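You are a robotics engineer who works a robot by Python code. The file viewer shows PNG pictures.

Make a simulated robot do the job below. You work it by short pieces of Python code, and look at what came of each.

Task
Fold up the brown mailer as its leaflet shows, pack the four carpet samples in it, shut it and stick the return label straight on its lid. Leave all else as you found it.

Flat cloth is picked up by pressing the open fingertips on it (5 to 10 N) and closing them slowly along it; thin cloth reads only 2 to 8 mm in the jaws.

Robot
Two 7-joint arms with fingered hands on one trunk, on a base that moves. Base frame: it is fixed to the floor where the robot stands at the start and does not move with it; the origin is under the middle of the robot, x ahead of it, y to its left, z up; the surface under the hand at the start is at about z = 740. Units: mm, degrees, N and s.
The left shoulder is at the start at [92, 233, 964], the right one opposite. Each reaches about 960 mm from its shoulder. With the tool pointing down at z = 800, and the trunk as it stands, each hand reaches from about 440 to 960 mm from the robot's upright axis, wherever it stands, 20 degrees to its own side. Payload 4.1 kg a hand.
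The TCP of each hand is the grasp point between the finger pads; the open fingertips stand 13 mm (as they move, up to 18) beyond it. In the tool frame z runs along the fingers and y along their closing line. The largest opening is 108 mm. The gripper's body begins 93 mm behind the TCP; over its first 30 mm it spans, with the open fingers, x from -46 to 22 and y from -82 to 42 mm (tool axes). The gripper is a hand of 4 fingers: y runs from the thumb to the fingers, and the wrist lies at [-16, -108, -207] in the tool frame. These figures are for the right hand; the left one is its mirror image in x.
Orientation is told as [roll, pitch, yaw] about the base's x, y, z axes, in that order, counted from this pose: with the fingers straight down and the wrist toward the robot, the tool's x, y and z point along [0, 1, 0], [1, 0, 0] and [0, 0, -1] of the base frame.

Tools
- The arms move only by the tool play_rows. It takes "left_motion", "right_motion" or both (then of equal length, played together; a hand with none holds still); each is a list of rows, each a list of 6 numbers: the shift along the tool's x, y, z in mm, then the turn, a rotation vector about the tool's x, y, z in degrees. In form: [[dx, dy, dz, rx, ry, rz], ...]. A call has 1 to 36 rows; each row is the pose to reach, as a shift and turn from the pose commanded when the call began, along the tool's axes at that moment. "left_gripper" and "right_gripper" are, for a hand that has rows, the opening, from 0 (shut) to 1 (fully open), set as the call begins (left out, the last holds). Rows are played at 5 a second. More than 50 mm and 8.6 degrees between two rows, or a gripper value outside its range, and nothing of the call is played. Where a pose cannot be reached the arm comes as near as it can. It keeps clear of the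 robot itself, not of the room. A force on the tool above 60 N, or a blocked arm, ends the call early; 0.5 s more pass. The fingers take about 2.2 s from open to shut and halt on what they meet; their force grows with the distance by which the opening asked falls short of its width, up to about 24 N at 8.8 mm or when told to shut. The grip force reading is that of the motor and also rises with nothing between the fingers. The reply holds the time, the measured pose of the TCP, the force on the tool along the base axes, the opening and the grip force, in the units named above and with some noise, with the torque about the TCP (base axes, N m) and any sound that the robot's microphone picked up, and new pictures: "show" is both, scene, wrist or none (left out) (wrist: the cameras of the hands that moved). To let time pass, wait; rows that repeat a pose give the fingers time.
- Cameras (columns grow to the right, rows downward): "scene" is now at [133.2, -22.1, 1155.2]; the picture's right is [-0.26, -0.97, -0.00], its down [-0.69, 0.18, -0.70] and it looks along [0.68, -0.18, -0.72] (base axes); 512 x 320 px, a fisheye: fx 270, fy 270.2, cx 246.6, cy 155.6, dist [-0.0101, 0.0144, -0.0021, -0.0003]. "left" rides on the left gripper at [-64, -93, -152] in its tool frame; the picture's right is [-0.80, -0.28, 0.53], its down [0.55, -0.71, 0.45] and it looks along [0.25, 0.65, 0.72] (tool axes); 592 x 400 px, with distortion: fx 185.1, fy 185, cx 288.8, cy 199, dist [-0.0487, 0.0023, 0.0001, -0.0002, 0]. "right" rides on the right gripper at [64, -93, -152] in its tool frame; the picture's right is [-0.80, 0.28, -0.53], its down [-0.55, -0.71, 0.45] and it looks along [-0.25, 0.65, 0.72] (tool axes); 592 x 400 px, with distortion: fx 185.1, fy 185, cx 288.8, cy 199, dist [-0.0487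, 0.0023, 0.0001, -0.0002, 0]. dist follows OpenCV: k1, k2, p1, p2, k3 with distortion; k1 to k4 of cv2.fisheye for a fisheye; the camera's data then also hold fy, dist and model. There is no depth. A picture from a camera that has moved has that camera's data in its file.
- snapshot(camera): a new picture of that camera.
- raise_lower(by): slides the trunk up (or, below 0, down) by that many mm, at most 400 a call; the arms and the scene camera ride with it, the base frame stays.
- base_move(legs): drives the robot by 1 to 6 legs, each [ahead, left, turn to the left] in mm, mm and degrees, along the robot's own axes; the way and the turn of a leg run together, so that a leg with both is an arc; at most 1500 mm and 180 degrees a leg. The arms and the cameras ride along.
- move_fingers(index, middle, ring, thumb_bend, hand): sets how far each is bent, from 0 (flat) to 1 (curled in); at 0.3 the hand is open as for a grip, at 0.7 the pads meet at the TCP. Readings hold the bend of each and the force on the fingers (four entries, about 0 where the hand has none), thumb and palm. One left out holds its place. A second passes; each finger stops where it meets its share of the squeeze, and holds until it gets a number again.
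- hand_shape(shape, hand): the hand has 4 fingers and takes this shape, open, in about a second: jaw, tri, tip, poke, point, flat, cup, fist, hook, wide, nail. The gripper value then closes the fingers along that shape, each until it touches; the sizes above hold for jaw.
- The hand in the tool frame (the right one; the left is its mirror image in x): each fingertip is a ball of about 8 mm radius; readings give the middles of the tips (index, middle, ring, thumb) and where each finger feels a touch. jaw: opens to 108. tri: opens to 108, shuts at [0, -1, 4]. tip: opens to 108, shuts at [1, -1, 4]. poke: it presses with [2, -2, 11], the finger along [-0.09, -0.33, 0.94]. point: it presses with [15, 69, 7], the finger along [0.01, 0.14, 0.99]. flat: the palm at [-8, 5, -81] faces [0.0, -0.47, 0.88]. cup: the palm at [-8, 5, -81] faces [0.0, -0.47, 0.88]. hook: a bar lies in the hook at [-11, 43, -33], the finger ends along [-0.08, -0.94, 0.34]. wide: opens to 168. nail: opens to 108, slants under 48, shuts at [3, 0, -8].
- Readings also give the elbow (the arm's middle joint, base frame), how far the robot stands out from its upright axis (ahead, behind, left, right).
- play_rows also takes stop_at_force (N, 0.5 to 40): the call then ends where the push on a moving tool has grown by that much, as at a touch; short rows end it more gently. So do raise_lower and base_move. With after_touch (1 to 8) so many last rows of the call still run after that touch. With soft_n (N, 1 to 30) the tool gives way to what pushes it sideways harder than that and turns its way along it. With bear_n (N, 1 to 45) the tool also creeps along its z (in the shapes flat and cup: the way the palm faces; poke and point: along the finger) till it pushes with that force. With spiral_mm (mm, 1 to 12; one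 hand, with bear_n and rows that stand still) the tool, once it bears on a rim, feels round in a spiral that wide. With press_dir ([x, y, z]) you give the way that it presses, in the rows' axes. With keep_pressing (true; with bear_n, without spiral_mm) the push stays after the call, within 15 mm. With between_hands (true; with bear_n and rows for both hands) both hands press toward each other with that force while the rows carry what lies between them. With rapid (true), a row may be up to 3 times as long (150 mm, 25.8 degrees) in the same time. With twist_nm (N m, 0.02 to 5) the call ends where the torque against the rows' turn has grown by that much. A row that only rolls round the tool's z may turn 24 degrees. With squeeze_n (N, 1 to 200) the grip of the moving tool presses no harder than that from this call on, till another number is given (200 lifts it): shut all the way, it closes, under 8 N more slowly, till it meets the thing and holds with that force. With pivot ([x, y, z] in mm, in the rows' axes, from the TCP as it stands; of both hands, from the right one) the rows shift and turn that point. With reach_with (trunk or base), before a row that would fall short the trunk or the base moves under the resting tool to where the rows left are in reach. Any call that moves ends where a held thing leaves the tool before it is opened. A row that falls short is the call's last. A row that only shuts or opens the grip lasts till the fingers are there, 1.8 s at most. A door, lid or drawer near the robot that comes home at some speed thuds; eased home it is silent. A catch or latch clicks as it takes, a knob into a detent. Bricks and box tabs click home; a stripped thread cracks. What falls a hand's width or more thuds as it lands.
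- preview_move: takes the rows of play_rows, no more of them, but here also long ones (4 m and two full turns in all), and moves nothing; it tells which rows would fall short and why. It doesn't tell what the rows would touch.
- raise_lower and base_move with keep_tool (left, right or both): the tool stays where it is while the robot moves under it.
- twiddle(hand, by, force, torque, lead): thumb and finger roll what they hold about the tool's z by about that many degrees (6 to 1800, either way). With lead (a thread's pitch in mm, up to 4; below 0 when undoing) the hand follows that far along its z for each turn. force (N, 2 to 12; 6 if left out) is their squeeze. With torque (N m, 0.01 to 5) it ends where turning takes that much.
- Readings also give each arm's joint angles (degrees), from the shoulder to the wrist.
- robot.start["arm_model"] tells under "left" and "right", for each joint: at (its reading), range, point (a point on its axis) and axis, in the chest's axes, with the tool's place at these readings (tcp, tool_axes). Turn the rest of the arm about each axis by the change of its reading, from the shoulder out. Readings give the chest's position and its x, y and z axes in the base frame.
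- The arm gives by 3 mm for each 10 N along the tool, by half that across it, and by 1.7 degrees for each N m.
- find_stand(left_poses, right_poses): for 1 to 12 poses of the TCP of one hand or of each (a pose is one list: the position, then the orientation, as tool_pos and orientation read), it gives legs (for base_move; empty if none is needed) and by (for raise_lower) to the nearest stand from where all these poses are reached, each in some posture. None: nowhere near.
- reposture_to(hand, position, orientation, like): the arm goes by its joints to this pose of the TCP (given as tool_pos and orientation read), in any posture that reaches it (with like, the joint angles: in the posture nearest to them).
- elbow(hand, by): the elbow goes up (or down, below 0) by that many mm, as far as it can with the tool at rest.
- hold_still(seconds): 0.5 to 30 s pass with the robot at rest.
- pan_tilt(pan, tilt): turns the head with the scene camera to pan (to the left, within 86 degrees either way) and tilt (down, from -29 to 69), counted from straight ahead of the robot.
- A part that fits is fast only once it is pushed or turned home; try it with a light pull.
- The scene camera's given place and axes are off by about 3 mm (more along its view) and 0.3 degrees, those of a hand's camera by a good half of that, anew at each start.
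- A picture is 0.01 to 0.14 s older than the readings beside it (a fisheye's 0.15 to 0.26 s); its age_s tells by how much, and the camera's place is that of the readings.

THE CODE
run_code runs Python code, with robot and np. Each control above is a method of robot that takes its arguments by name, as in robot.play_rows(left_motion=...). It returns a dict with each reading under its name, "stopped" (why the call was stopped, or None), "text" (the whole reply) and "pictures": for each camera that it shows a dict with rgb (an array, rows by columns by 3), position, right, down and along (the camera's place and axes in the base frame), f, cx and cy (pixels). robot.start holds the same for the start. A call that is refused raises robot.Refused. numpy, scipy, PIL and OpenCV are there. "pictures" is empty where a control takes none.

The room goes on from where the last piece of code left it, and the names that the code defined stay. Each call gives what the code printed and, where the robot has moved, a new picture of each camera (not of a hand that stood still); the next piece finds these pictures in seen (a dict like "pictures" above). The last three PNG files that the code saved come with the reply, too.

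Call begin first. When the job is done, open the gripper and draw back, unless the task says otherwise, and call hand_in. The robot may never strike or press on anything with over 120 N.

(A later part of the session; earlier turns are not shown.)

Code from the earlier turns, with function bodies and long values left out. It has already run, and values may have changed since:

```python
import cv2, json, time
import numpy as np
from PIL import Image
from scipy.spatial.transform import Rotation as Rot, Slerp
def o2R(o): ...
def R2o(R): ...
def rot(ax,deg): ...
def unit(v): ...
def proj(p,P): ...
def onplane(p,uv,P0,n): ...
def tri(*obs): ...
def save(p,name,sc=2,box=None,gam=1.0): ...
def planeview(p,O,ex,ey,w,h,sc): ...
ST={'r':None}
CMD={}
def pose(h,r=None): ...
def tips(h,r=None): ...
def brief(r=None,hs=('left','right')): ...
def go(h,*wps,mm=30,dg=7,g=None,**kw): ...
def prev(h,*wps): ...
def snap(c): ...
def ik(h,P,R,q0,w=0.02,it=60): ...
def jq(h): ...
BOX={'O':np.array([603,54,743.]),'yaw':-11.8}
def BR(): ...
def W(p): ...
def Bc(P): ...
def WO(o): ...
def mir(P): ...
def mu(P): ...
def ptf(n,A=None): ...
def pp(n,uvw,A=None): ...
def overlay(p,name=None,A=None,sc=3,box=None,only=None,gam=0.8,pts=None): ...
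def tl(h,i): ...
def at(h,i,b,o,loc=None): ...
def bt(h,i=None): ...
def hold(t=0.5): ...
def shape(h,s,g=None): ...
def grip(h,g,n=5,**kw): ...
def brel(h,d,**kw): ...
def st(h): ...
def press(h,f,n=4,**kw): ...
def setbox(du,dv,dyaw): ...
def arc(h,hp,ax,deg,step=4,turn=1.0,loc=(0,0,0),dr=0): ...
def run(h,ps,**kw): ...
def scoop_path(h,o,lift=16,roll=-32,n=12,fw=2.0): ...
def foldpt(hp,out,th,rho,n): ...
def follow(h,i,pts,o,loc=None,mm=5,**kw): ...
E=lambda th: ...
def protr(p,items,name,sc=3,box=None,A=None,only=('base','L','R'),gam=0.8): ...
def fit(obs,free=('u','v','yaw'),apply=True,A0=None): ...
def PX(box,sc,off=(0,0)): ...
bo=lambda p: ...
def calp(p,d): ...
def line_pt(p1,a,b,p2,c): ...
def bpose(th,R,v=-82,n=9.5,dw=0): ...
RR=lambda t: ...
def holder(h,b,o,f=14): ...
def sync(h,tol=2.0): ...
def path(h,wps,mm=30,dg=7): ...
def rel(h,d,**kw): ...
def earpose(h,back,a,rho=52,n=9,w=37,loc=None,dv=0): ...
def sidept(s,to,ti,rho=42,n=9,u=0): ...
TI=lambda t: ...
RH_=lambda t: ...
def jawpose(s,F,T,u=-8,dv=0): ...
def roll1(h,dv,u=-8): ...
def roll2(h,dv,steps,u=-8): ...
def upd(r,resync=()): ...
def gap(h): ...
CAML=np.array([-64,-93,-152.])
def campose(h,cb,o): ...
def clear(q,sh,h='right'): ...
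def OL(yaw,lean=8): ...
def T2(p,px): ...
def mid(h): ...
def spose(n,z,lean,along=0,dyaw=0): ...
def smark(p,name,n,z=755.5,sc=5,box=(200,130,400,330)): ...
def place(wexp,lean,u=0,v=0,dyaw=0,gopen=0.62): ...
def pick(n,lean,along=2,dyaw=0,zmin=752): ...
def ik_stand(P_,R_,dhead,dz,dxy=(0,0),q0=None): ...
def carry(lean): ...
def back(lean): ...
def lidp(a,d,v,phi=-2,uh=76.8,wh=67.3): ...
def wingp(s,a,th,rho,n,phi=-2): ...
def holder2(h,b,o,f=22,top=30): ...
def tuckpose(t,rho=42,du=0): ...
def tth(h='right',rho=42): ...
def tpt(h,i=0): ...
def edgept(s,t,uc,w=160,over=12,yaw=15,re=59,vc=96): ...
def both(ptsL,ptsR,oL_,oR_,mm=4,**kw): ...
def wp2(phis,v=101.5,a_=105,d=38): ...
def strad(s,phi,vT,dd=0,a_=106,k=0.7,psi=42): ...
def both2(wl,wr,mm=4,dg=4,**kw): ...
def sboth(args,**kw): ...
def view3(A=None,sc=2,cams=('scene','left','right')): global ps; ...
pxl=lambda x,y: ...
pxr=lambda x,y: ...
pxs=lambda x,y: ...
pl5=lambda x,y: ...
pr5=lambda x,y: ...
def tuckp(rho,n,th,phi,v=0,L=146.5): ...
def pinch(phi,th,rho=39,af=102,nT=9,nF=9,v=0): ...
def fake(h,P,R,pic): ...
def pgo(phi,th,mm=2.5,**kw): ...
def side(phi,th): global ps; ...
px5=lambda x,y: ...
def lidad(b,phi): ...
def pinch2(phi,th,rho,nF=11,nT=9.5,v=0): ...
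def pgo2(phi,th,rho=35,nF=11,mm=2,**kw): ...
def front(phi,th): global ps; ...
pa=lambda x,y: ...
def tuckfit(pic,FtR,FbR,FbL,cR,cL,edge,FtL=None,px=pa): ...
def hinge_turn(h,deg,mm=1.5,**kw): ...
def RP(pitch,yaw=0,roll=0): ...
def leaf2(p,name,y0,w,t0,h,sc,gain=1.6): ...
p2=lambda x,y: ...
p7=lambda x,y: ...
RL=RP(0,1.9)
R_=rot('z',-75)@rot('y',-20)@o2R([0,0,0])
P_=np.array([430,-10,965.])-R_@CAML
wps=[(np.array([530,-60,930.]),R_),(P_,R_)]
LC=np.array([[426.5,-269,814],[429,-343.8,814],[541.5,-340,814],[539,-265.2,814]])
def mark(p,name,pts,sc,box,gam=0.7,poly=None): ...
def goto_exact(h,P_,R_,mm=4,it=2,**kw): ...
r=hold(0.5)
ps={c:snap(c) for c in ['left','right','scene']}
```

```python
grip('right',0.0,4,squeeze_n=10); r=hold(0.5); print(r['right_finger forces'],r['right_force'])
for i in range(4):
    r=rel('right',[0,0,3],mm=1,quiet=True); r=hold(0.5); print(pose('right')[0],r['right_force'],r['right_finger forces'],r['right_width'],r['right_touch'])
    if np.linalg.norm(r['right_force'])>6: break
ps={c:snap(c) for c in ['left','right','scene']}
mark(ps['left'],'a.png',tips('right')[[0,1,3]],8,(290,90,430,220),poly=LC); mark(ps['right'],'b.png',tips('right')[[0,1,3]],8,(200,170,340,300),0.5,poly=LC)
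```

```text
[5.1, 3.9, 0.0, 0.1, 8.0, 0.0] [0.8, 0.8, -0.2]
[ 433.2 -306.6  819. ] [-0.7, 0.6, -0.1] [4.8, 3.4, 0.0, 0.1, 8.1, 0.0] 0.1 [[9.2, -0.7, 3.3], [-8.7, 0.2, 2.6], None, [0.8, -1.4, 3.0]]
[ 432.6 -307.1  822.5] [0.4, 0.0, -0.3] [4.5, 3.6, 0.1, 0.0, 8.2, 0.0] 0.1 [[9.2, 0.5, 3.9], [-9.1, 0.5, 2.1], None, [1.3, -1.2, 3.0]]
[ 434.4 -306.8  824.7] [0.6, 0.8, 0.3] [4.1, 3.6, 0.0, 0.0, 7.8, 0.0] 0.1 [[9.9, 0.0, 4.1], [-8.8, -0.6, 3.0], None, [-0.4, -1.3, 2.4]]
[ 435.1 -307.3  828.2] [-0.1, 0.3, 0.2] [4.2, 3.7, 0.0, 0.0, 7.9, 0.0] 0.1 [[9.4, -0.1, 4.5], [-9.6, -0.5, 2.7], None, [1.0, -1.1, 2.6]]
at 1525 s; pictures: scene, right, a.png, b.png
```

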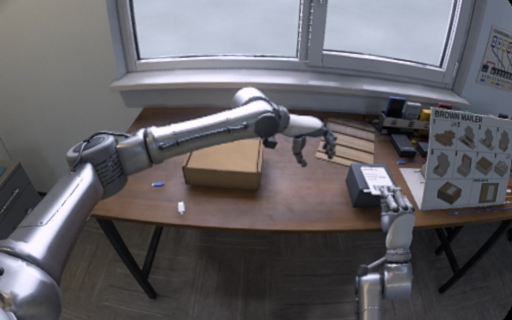

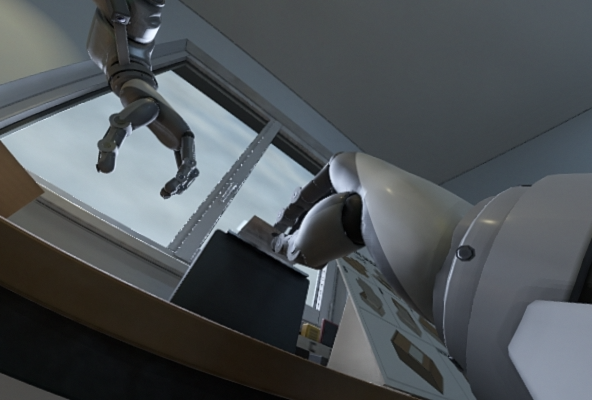

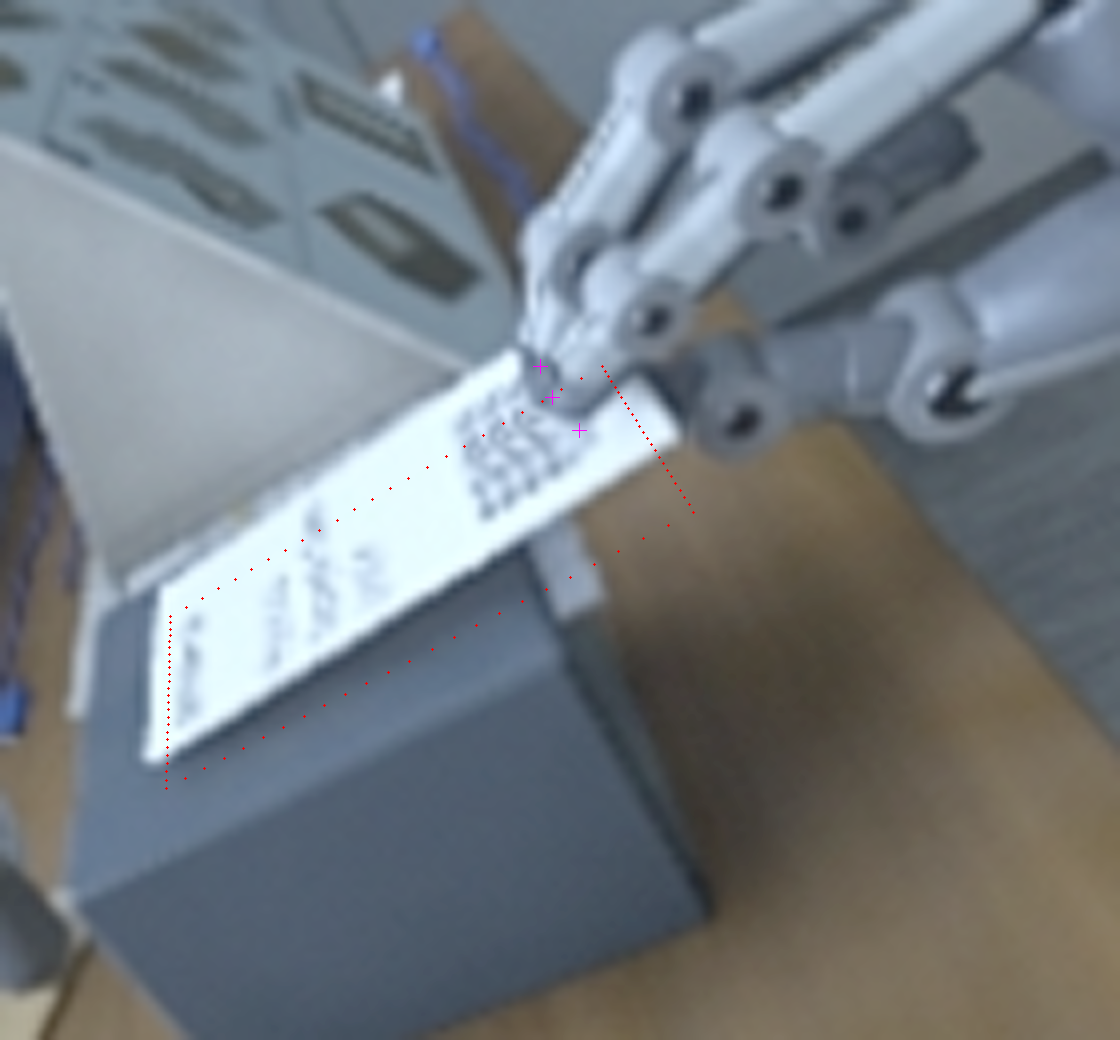

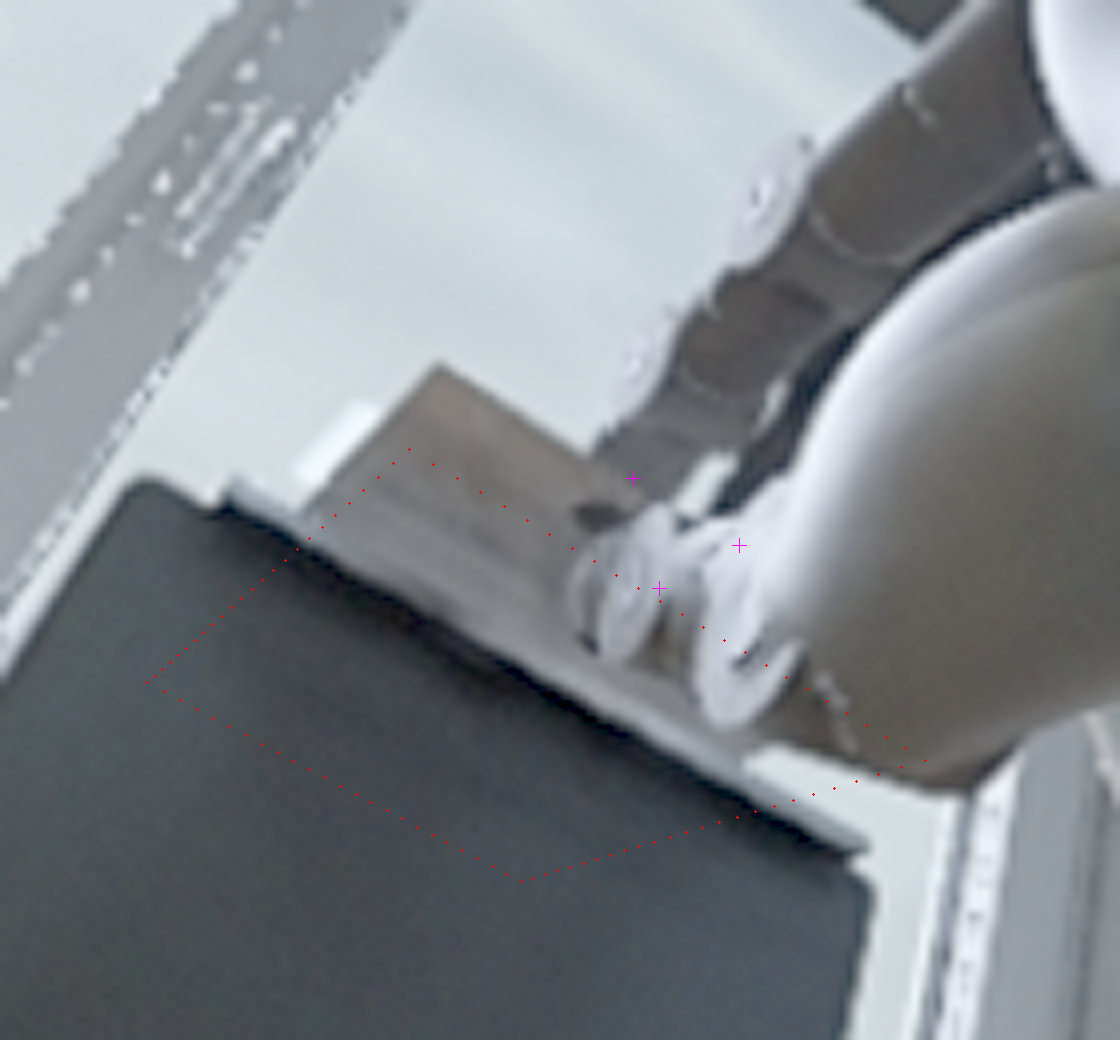

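```python
r=rel('right',[0,0,60],mm=8,quiet=True); r=hold(1); print(pose('right')[0],r['right_finger forces'],r['right_touch'],jq('right'))
ps={c:snap(c) for c in ['left','right','scene']}
def labT(pitch=3,yaw=0,roll=0,x0=0,y0=0,z0=-9,Lw=75,Ll=114):
    # corners in tool frame: near-left, near-right, far-right, far-left
    Rl=rot('x',pitch)@rot('y',yaw)@rot('z',roll)
    c=np.array([[Lw/2,0,z0-3],[-Lw/2,0,z0-3],[-Lw/2,0,z0-3+Ll],[Lw/2,0,z0-3+Ll]])
    return c@Rl.T+[x0,y0,3]
p,R=pose('right'); LW=labT()@R.T+p
mark(ps['left'],'a.png',tips('right')[[0,1,3]],8,(270,70,410,190),poly=LW); mark(ps['right'],'b.png',tips('right')[[0,1,3]],10,(210,200,320,300),0.6,poly=LW);mark(ps['scene'],'c.png',tips('right')[[0,1,3]],10,(345,130,435,220),0.9,poly=LW)
IH=[(dict(ps),pose('right'))]
```

```text
[ 432.5 -306.1  886.7] [4.0, 3.3, 0.1, 0.0, 7.5, 0.0] [[10.2, -0.1, 4.4], [-9.8, 0.3, 3.2], None, [1.6, -0.5, 3.3]] [ -2.5   0.4   4.  111.7 -15.6  19.2  19.2]
at 1528 s; pictures: scene, right, a.png, b.png, c.png
```

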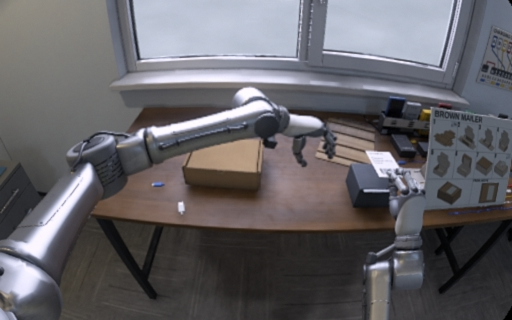

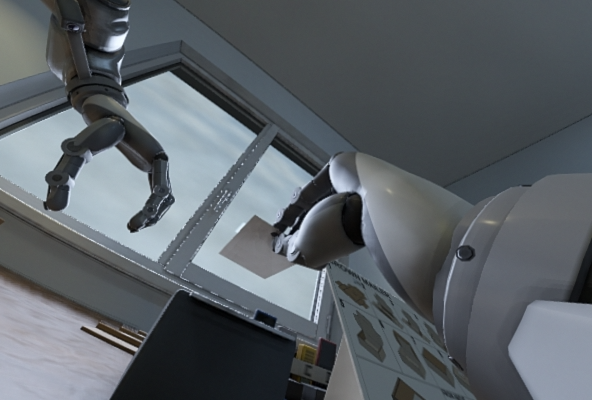

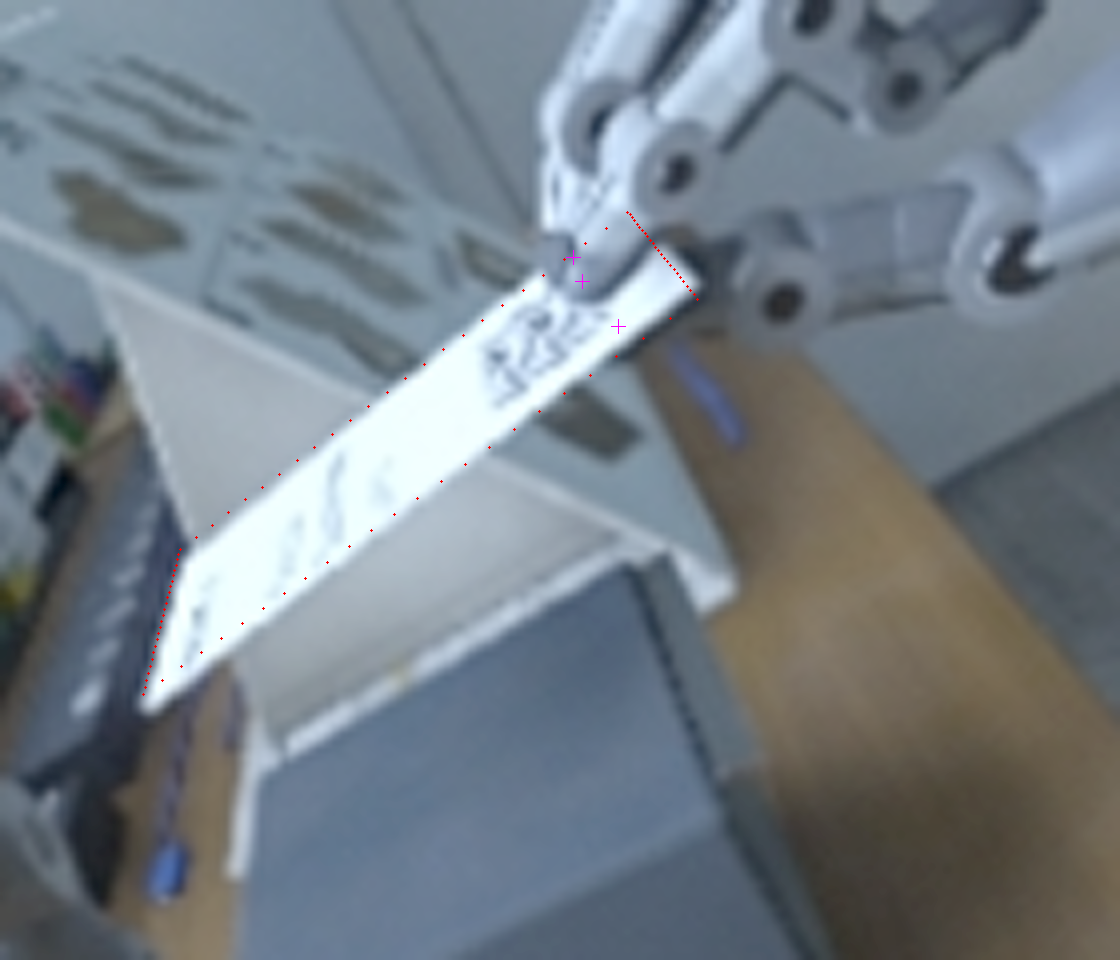

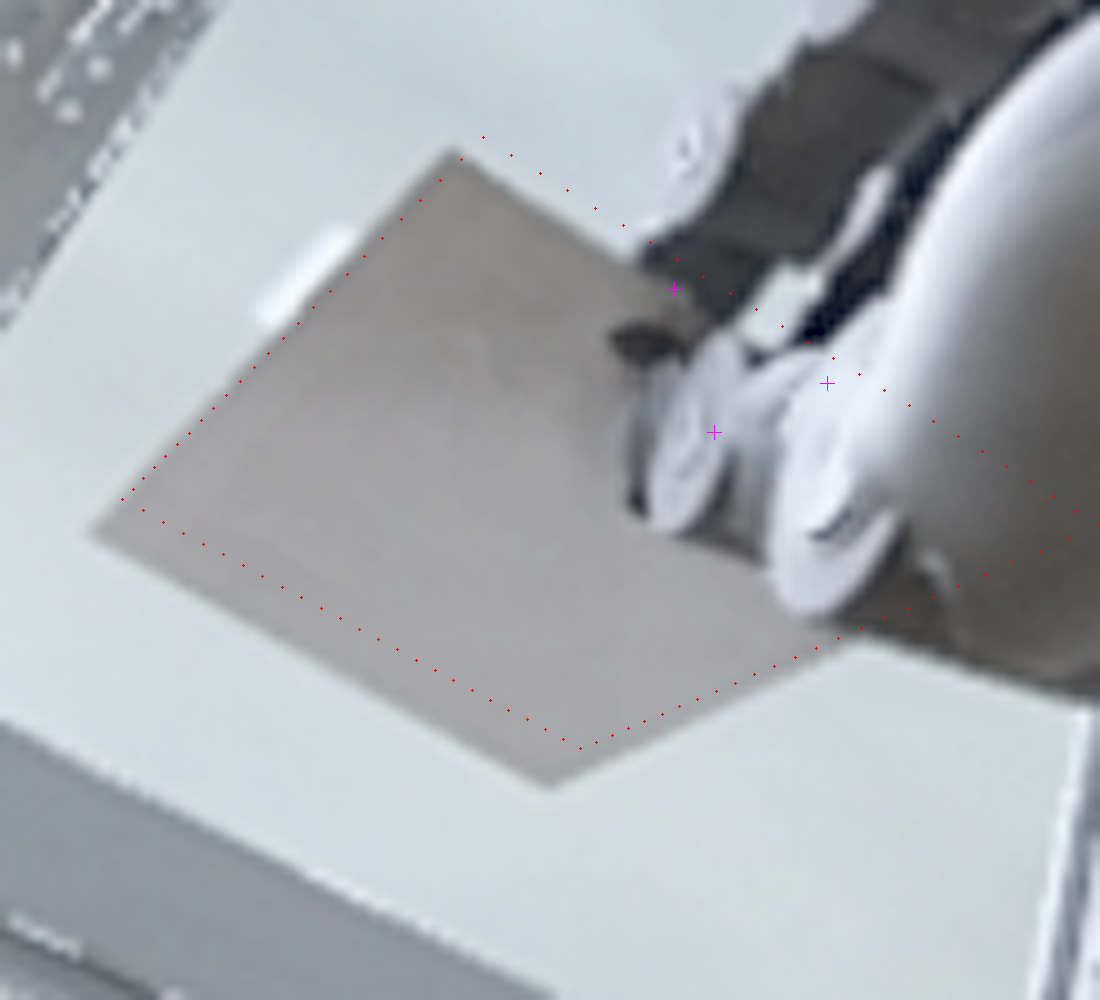

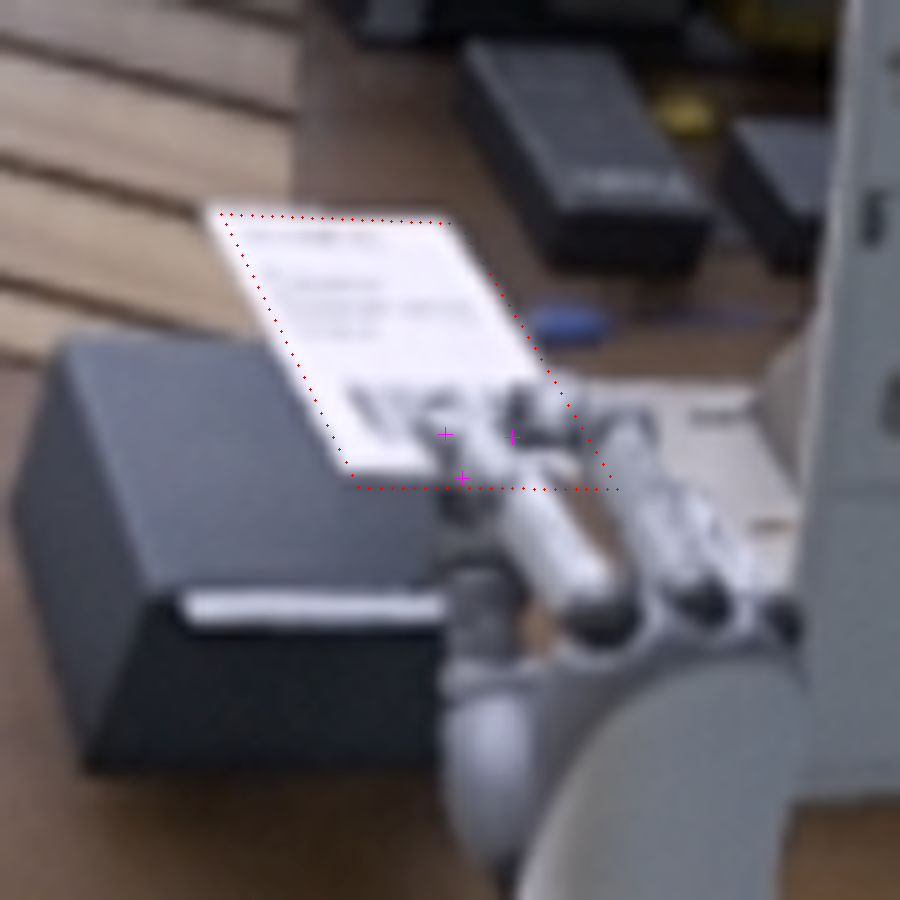

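```python
p,R=CMD['left']
go('left',(p+[0,20,80],R),mm=25,quiet=True)
shape('left','poke'); print(ST['r']['left_fingertips'])
def OPK(yaw): # poke finger vertical (left hand)
    d=unit([0.09,-0.33,0.94]); R_=o2R([0,0,yaw]); f=R_@d; ax=np.cross(f,[0,0,-1.]); return rot(ax,np.degrees(np.arcsin(np.linalg.norm(ax))))@R_
for nm,o in (('vert',OPK(-65)),('plain',o2R([0,0,-65]))):
    P_,R_=at('left',0,[49,-19,80],o); q,e=ik('left',P_,R_,jq('left')); print(nm,R2o(R_),q,round(e,1),'cam',Bc(P_+R_@CAML),'tips',Bc(np.array(ST['r']['left_fingertips'])@R_.T+P_).tolist(),'wrist',Bc(P_+R_@[16,-108,-207]))
RPl=lambda pitch,dy=0: RP(pitch,BOX['yaw']+dy)
pr,Rr_=CMD['right']
wps=[(np.array([440,-150,905.]),RPl(8)),(np.array([480,60,905.]),RPl(14)),(W([-47,-19,135]),RPl(14)),(W([-47,-19,100]),RPl(14))]
prev('right',*wps)
```

```text
[[-2.5, 3.0, 3.8], [10.0, -4.1, -45.9], [27.3, -8.3, -56.7], [-7.6, -0.2, -40.7]]
vert [ -5.5 -19.3 -64.9] [ 65.1  35.9 -43.4  61.2 104.4 -57.7 -42.6] 0.0 cam [-55.5  90.  200.3] tips [[49.000000000000036, -19.000000000000004, 80.0], [54.55512325870997, 8.864848287436224, 123.23703083583212], [67.9219478711359, 23.111233158391382, 130.44386910856076], [40.46764638390154, -3.3616453150415673, 121.22063566367319]] wrist [  7.8 153.8 239.8]
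plain [  0.    0.  -65.9] [ 75.2  34.3 -58.3  60.1  95.7 -62.5 -31.4] 0.0 cam [-47.3  42.  235.8] tips [[49.000000000000036, -19.000000000000004, 80.0], [57.32825767959913, -7.282486440281052, 129.69999999999993], [71.23238569602232, 3.835302193386989, 140.5], [43.02545184854287, -18.255168216360296, 124.5]] wrist [ 18.9  89.4 290.8]
every row is in reach
right fingertips at the last pose, as now bent (base frame): [[546.0, 115.0, 848.0], [546.0, 95.0, 848.0], [470.0, 79.0, 856.0], [541.0, 106.0, 837.0]]
at 1532 s; pictures: scene, left
```

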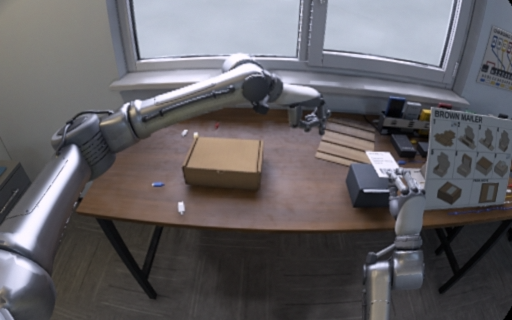

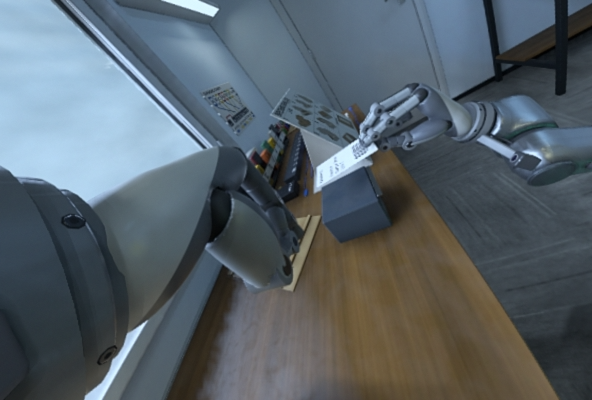

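```python
oK=OPK(-65); locK=tl('left',0)
r=go('left',at('left',0,[20,-60,190],oK,locK),at('left',0,[60,-10,140],oK,locK),mm=20); hold(0.7); st('left'); print(jq('left'))
ps={c:snap(c) for c in ['left','scene']}
def boxtop(p,name,w=66,sc=4,ur=(-100,100),vr=(-125,125),poly=None,gam=0.8):
    im=planeview(p,W([ur[1],vr[1],w]),BR()@[0,-1,0],BR()@[-1,0,0],vr[1]-vr[0],ur[1]-ur[0],sc); im=(255*(im/255.)**gam).astype(np.uint8)
    f=lambda u,v:(int(round((vr[1]-v)*sc)),int(round((ur[1]-u)*sc)))
    for u in np.arange(-75.5,78,3):
        for v in (-108,108): cv2.circle(im,f(u,v),1,(0,255,0),-1)
    for v in np.arange(-108,108,3):
        for u in (-75.5,77.8): cv2.circle(im,f(u,v),1,(0,255,0),-1)
    if poly is not None:
        for q in np.vstack([np.linspace(poly[i],poly[(i+1)%4],25) for i in range(4)]): cv2.circle(im,f(q[0],q[1]),1,(255,0,0),-1)
    Image.fromarray(im).save(name); return im
boxtop(ps['left'],'a.png',68); boxtop(ps['scene'],'b.png',68); save(ps['left'],'c.png',4,(230,110,480,330))
```

```text
t=1535.8 
  left [647.9, 118.0, 889.0] [-5.4, -19.3, -64.8] F [1.1, 0.1, 0.1] w 0.1 g 0.0 ff [0.1, 0.0, 0.0, 0.1, 0.0, 0.0]
   > right_touch: [[9.7, 0.2, 3.5], [-9.4, -1.2, 3.0], -, [0.8, -0.9, 3.3]]
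   > left joints allow a turn about the tool's z of: [20.0, -160.0]
   > stops so far: 5
left tips(box) idx [ 58.7  -8.7 143.7] th [ 50.3   8.3 186.6] F(box) [-0.4  0.8 -0.2] ff [0.0, 0.1, 0.0, 0.1, 0.0, 0.0] w 0.1 
[ 70.5  39.3 -45.1  61.9 107.7 -59.6 -39.6]
at 1536 s; pictures: scene, right, left, a.png, b.png, c.png
```

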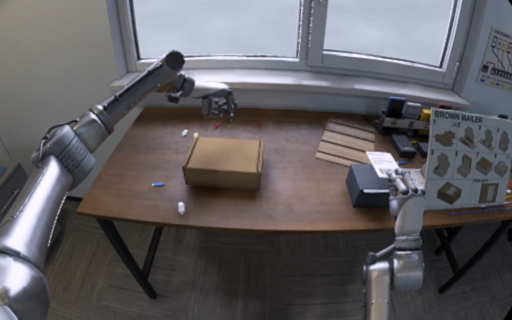

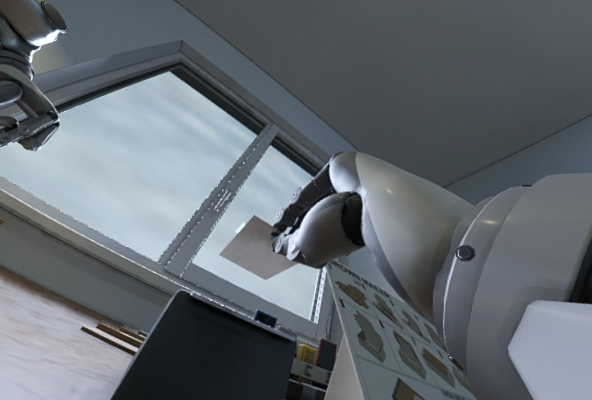

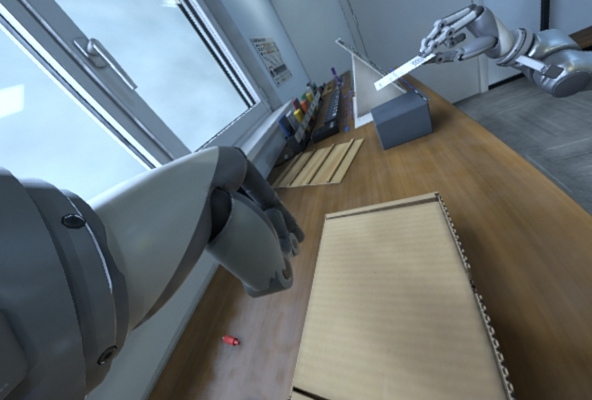

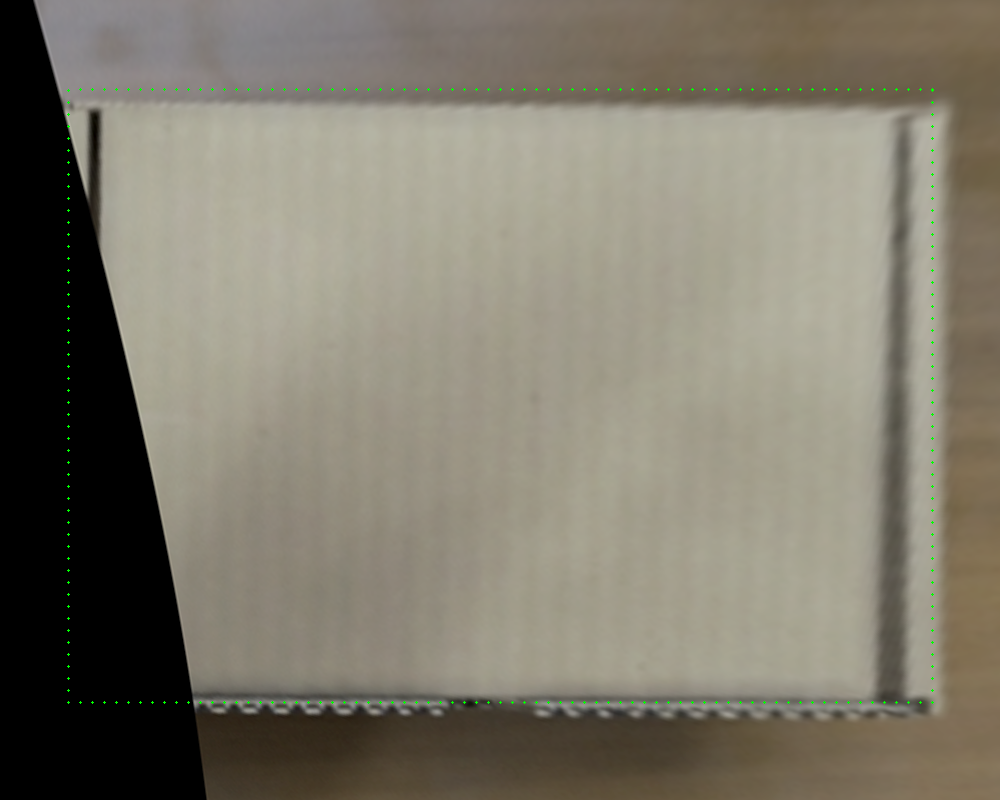

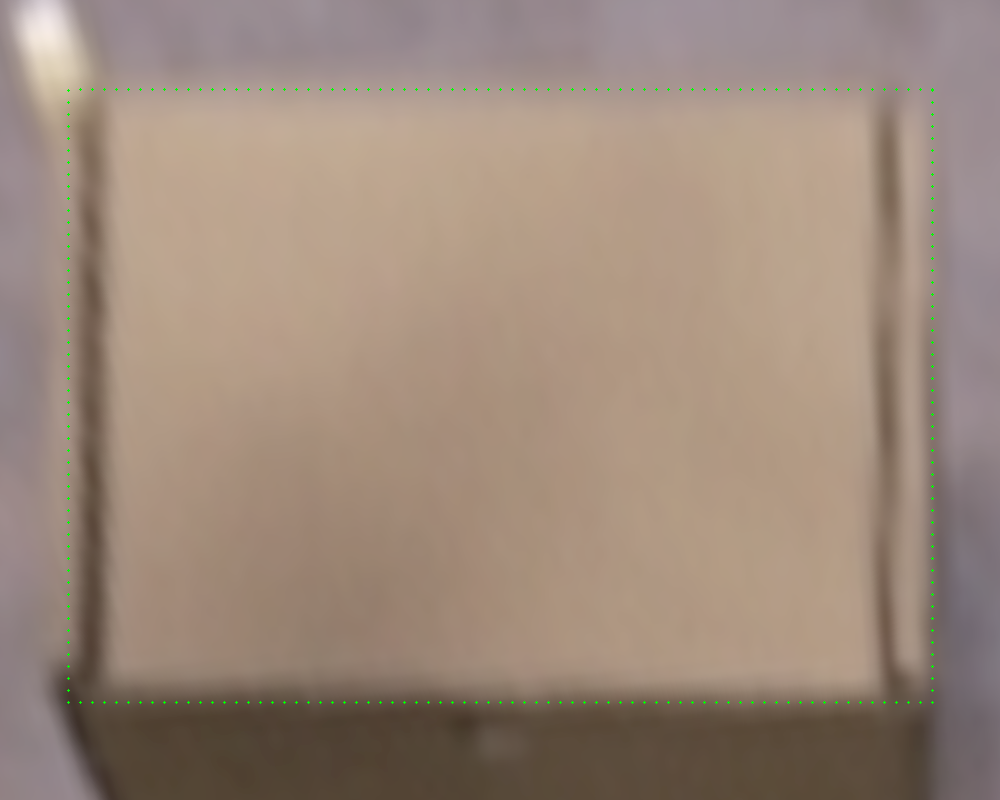

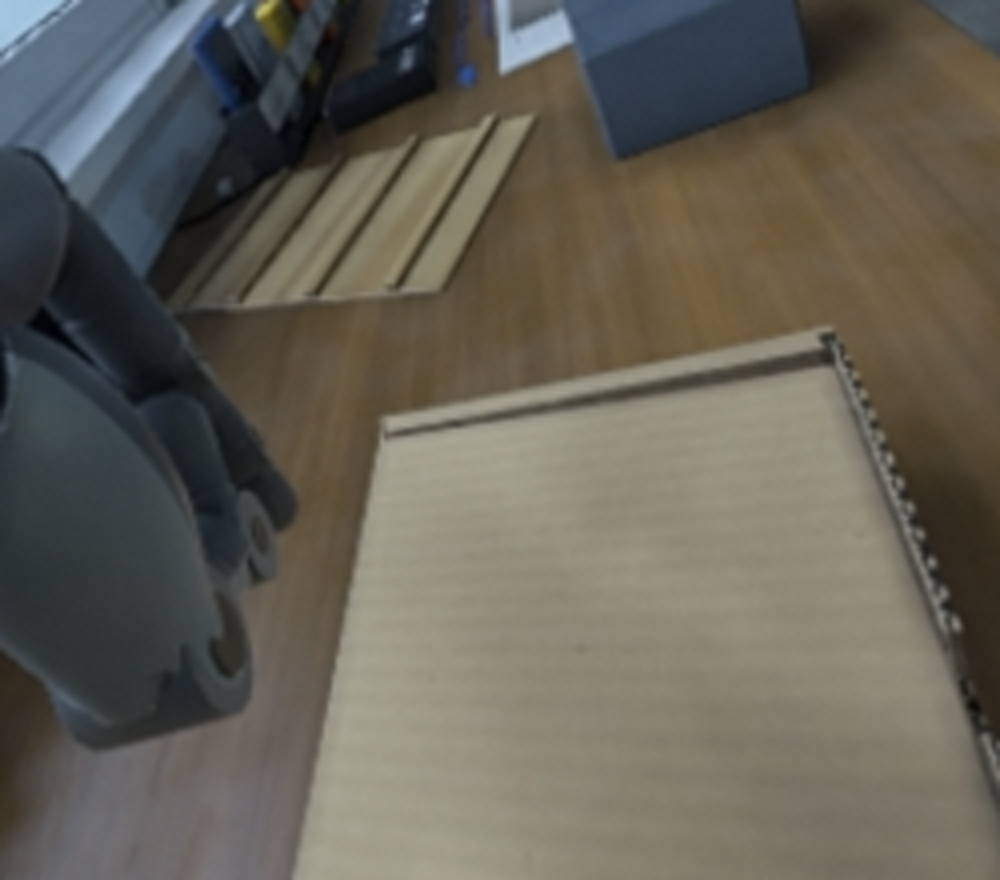

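```python
setbox(-2.5,0,-0.4)
LT=labT(pitch=5.5)
def rpose(pitch,far_u,far_v,far_w,dy=0,roll=0):
    R=RP(pitch,BOX['yaw']+dy,roll); far=(LT[2]+LT[3])/2
    return W([far_u,far_v,far_w])-R@far,R
wps=[(np.array([440,-150,905.]),RPl(8)),rpose(12,20,-60,125),rpose(12,57,-19,110),rpose(12,57,-19,88)]
prev('right',*wps)
r=go('right',*wps,mm=12,dg=4); r=hold(1); print(jq('right'),r['right_elbow'],r['right_finger forces'],r['right_touch']); st('right')
def labW(): 
    p,R=pose('right'); return LT@R.T+p
ps={c:snap(c) for c in ['left','right','scene']}
print(Bc(labW()))
mark(ps['left'],'a.png',tips('right')[[0,1,3]],4,(270,130,560,380),0.9,poly=labW()); mark(ps['right'],'b.png',tips('right')[[0,1,3]],6,(150,170,350,340),0.6,poly=labW());mark(ps['scene'],'c.png',tips('right')[[0,1,3]],9,(175,110,285,220),0.9,poly=labW())
```

```text
{'O': array([585.7, 125. , 743. ]), 'yaw': np.float64(-1.2581096602033153)}
every row is in reach
right fingertips at the last pose, as now bent (base frame): [[547.0, 116.0, 867.0], [547.0, 97.0, 867.0], [471.0, 80.0, 873.0], [543.0, 107.0, 856.0]]
t=1547.9 
  right [543.5, 106.5, 863.8] [0.2, -77.9, -1.2] F [0.7, -0.3, 0.3] w 0.1 g 9.5 ff [4.2, 3.8, 0.0, 0.0, 7.9, 0.1]
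   > right_touch: [[9.9, -1.0, 3.9], [-8.6, 0.2, 2.6], -, [1.5, -0.6, 3.9]]
   > right joints allow a turn about the tool's z of: [30.0, -70.0]
   > stops so far: 5
[  35.4    2.2  -48.4   95.4  103.4   60.6 -102.6] [138.8, -201.1, 762.6] [4.3, 3.7, 0.0, 0.1, 8.0, 0.0] [[10.4, -0.4, 4.3], [-9.4, 0.1, 3.0], None, [1.1, -0.8, 4.1]]
right tips(box) idx [-35.7  -9.3 124. ] th [-41.  -18.4 112.5] F(box) [0.5 0.4 0.2] ff [4.3, 3.7, 0.0, 0.1, 8.0, 0.0] w 0.1 [[10.4, -0.4, 4.3], [-9.4, 0.1, 3.0], None, [1.1, -0.8, 4.1]]
[[-50.5  17.8 123.5]
 [-50.2 -57.2 123.5]
 [ 58.4 -56.7  88.8]
 [ 58.1  18.3  88.9]]
at 1549 s; pictures: scene, right, a.png, b.png, c.png
```

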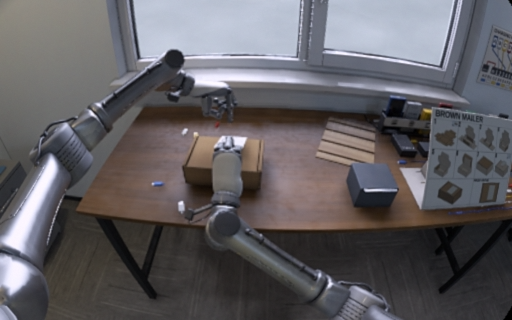

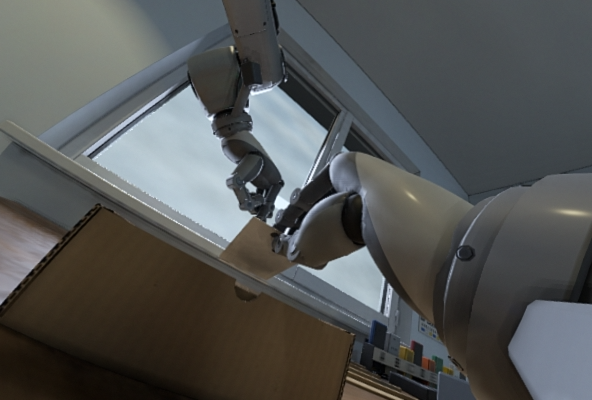

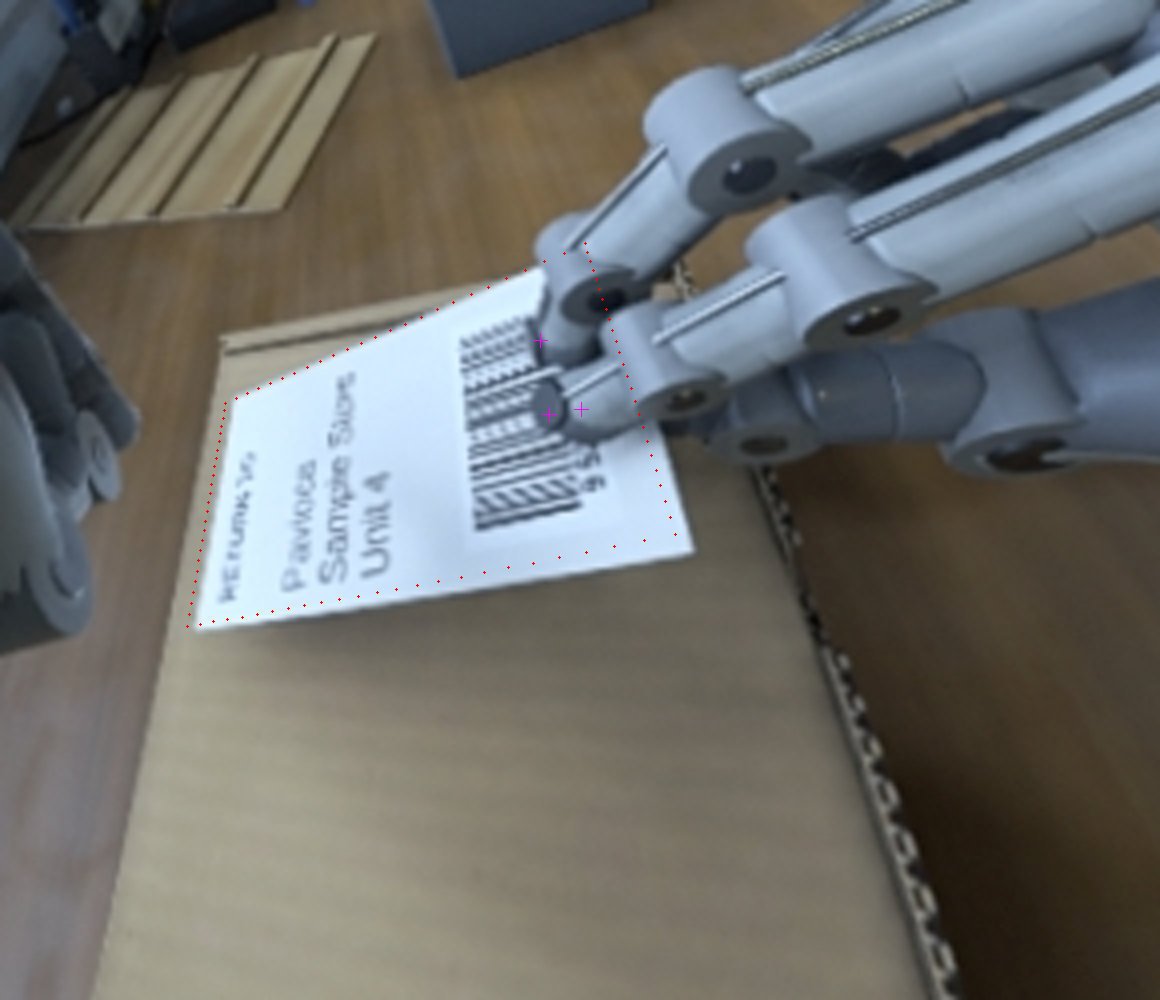

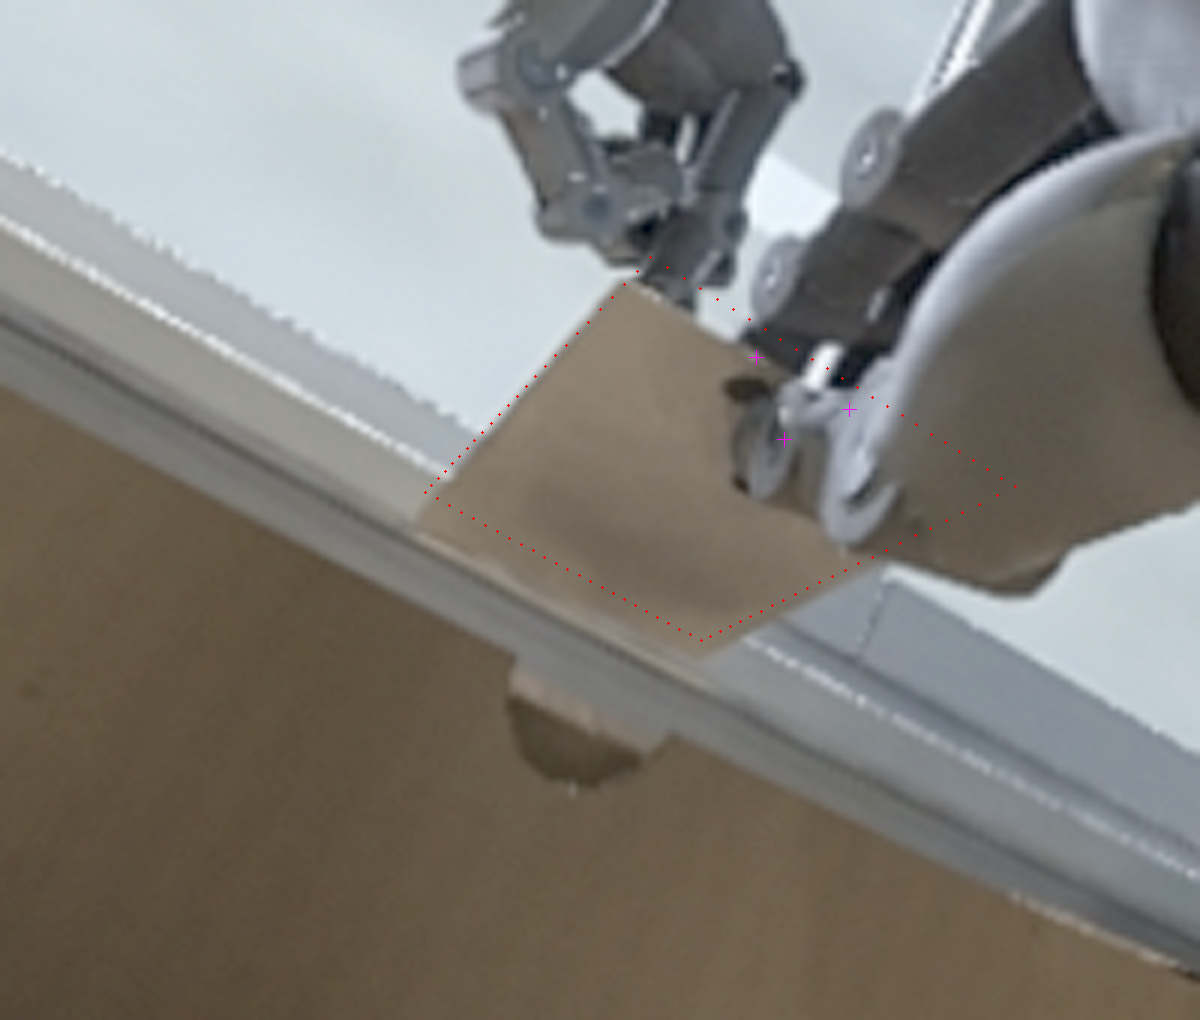

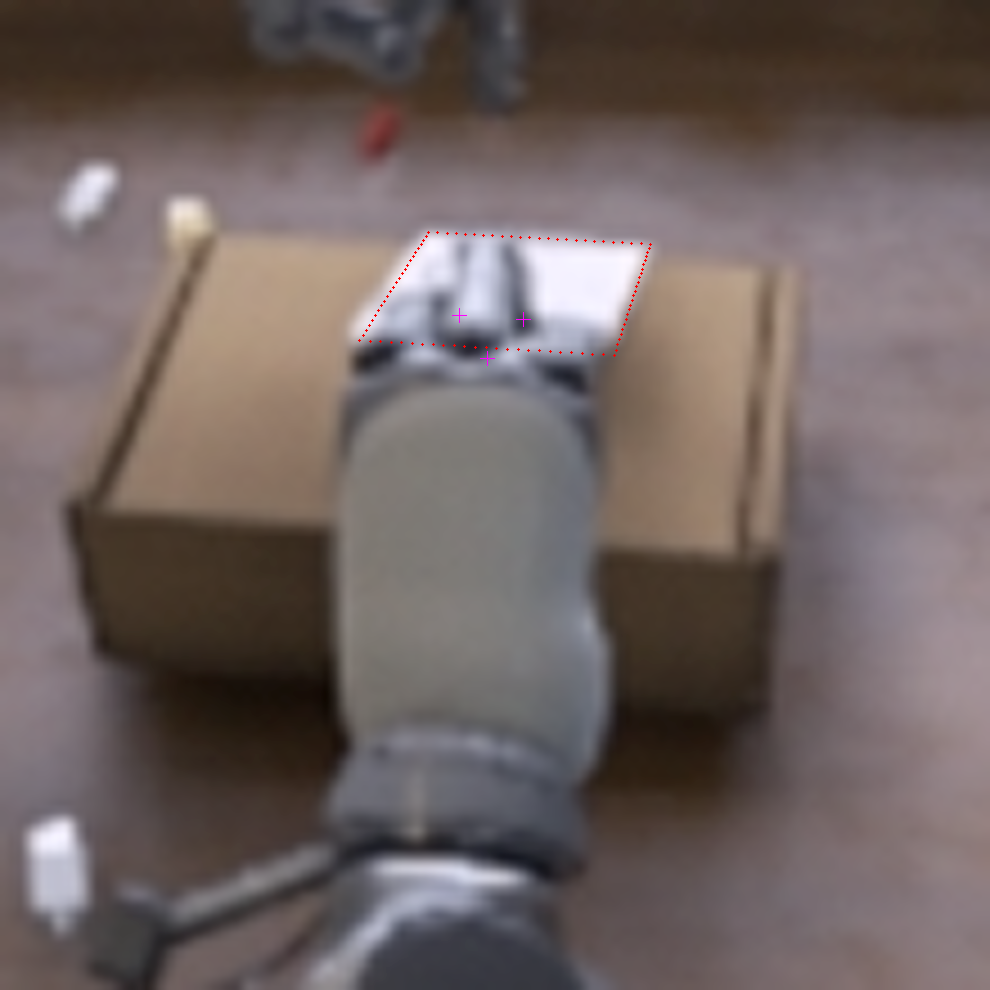

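```python
from scipy.ndimage import map_coordinates, gaussian_filter
def edgepts(pic,A3,B3,n=14,rng=5,pol=0,t0=0.08,t1=0.92,chan=None):
    g=pic['rgb'].astype(float); g=g.mean(2) if chan is None else g@np.array(chan,float); g=gaussian_filter(g,0.6); out=[]
    for t in np.linspace(t0,t1,n):
        X=A3+(B3-A3)*t; q=proj(pic,X); d=unit(proj(pic,X+(B3-A3)*0.01)-q); nn=np.array([-d[1],d[0]])
        if not np.all(np.isfinite(q)) or q[0]<5 or q[1]<5 or q[0]>g.shape[1]-6 or q[1]>g.shape[0]-6: continue
        s=np.arange(-rng,rng+.01,0.1); pr_=np.mean([map_coordinates(g,[q[1]+nn[1]*s+d[1]*k,q[0]+nn[0]*s+d[0]*k],order=3) for k in (-1.5,0,1.5)],0)
        gr=np.gradient(pr_); gr=np.abs(gr) if pol==0 else gr*pol; i=np.argmax(gr); out.append(q+nn*s[i])
    return np.array(out)
def line_on(pic,pts,P0,nrm):
    X=Bc(np.array([onplane(pic,q,P0,nrm) for q in pts])); c=X.mean(0); u,s,vt=np.linalg.svd(X-c); d=vt[0]
    res=np.linalg.norm((X-c)-np.outer((X-c)@d,d),axis=1); k=res<max(0.5,2.5*np.median(res)); X=X[k]; c=X.mean(0); d=np.linalg.svd(X-c)[2][0]
    ax=0 if abs(d[0])>abs(d[1]) else 1; d=d*np.sign(d[ax]); ang=np.degrees(np.arctan2(d[1],d[0])) if ax==0 else np.degrees(np.arctan2(-d[0],d[1]))
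    return c.round(1),round(float(ang),2),round(float(np.median(res)),2),int(k.sum())
def meas(pic,LWc,verbose=True,right_t=(0.25,0.92)):
    up=np.array([0,0,1.]); nl=unit(np.cross(LWc[1]-LWc[0],LWc[3]-LWc[0])); ch=[-0.3,0.3,1.0]
    o={}
    o['lab far']=line_on(pic,edgepts(pic,LWc[3],LWc[2],chan=ch),LWc[0],nl)
    o['lab left']=line_on(pic,edgepts(pic,LWc[0],LWc[3],chan=ch,rng=7),LWc[0],nl)
    o['lab right']=line_on(pic,edgepts(pic,LWc[1],LWc[2],t0=right_t[0],t1=right_t[1],chan=ch),LWc[0],nl)
    o['box back']=line_on(pic,edgepts(pic,W([77,95,68]),W([77,-100,68]),n=20,chan=[0,1,-0.7],rng=4),W([0,0,68]),up)
    o['box right']=line_on(pic,edgepts(pic,W([75,-110,68]),W([-70,-110,68]),n=20,rng=3,chan=[0,0,1]),W([0,0,68]),up)
    for k in o: print(k,o[k])
    return o
m=meas(ps['left'],labW())
a4=lambda x,y:((x+.5)/4-.5+270,(y+.5)/4-.5+130); b6=lambda x,y:((x+.5)/6-.5+150,(y+.5)/6-.5+170); c9=lambda x,y:((x+.5)/9-.5+175,(y+.5)/9-.5+110)
for nm,a,b,c in (('farL',(197,629),(410,530),(428,233)),('farR',(232,402),(700,662),(650,243)),('nearL',(692,553),(625,278),(352,330))):
    X,e=tri((ps['left'],a4(*a)),(ps['right'],b6(*b)),(ps['scene'],c9(*c))); print(nm,Bc(X),e)
print(Bc(ps['right']['position']),ps['right']['position'])
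```

```text
lab far (array([ 55.2, -17.9,  89.8]), -0.67, 0.07, 14)
lab left (array([  3.4,  20.7, 106.3]), -0.86, 0.08, 14)
lab right (array([ 13.4, -57. , 103.2]), -0.43, 0.07, 14)
box back (array([76.8, -2.5, 68. ]), -0.16, 0.07, 20)
box right (array([   1.4, -109.9,   68. ]), -2.02, 2.01, 16)
farL [60.2 17.3 83. ] [2.0, 2.6, 3.8]
farR [ 58.4 -58.1  86.4] [1.3, 2.1, 2.8]
nearL [-49.3  20.1 121.9] [2.8, 3.0, 3.5]
[-212.4   44.2   61.3] [374.4 173.9 804.3]
at 1549 s; pictures: none, as the robot has not moved
```

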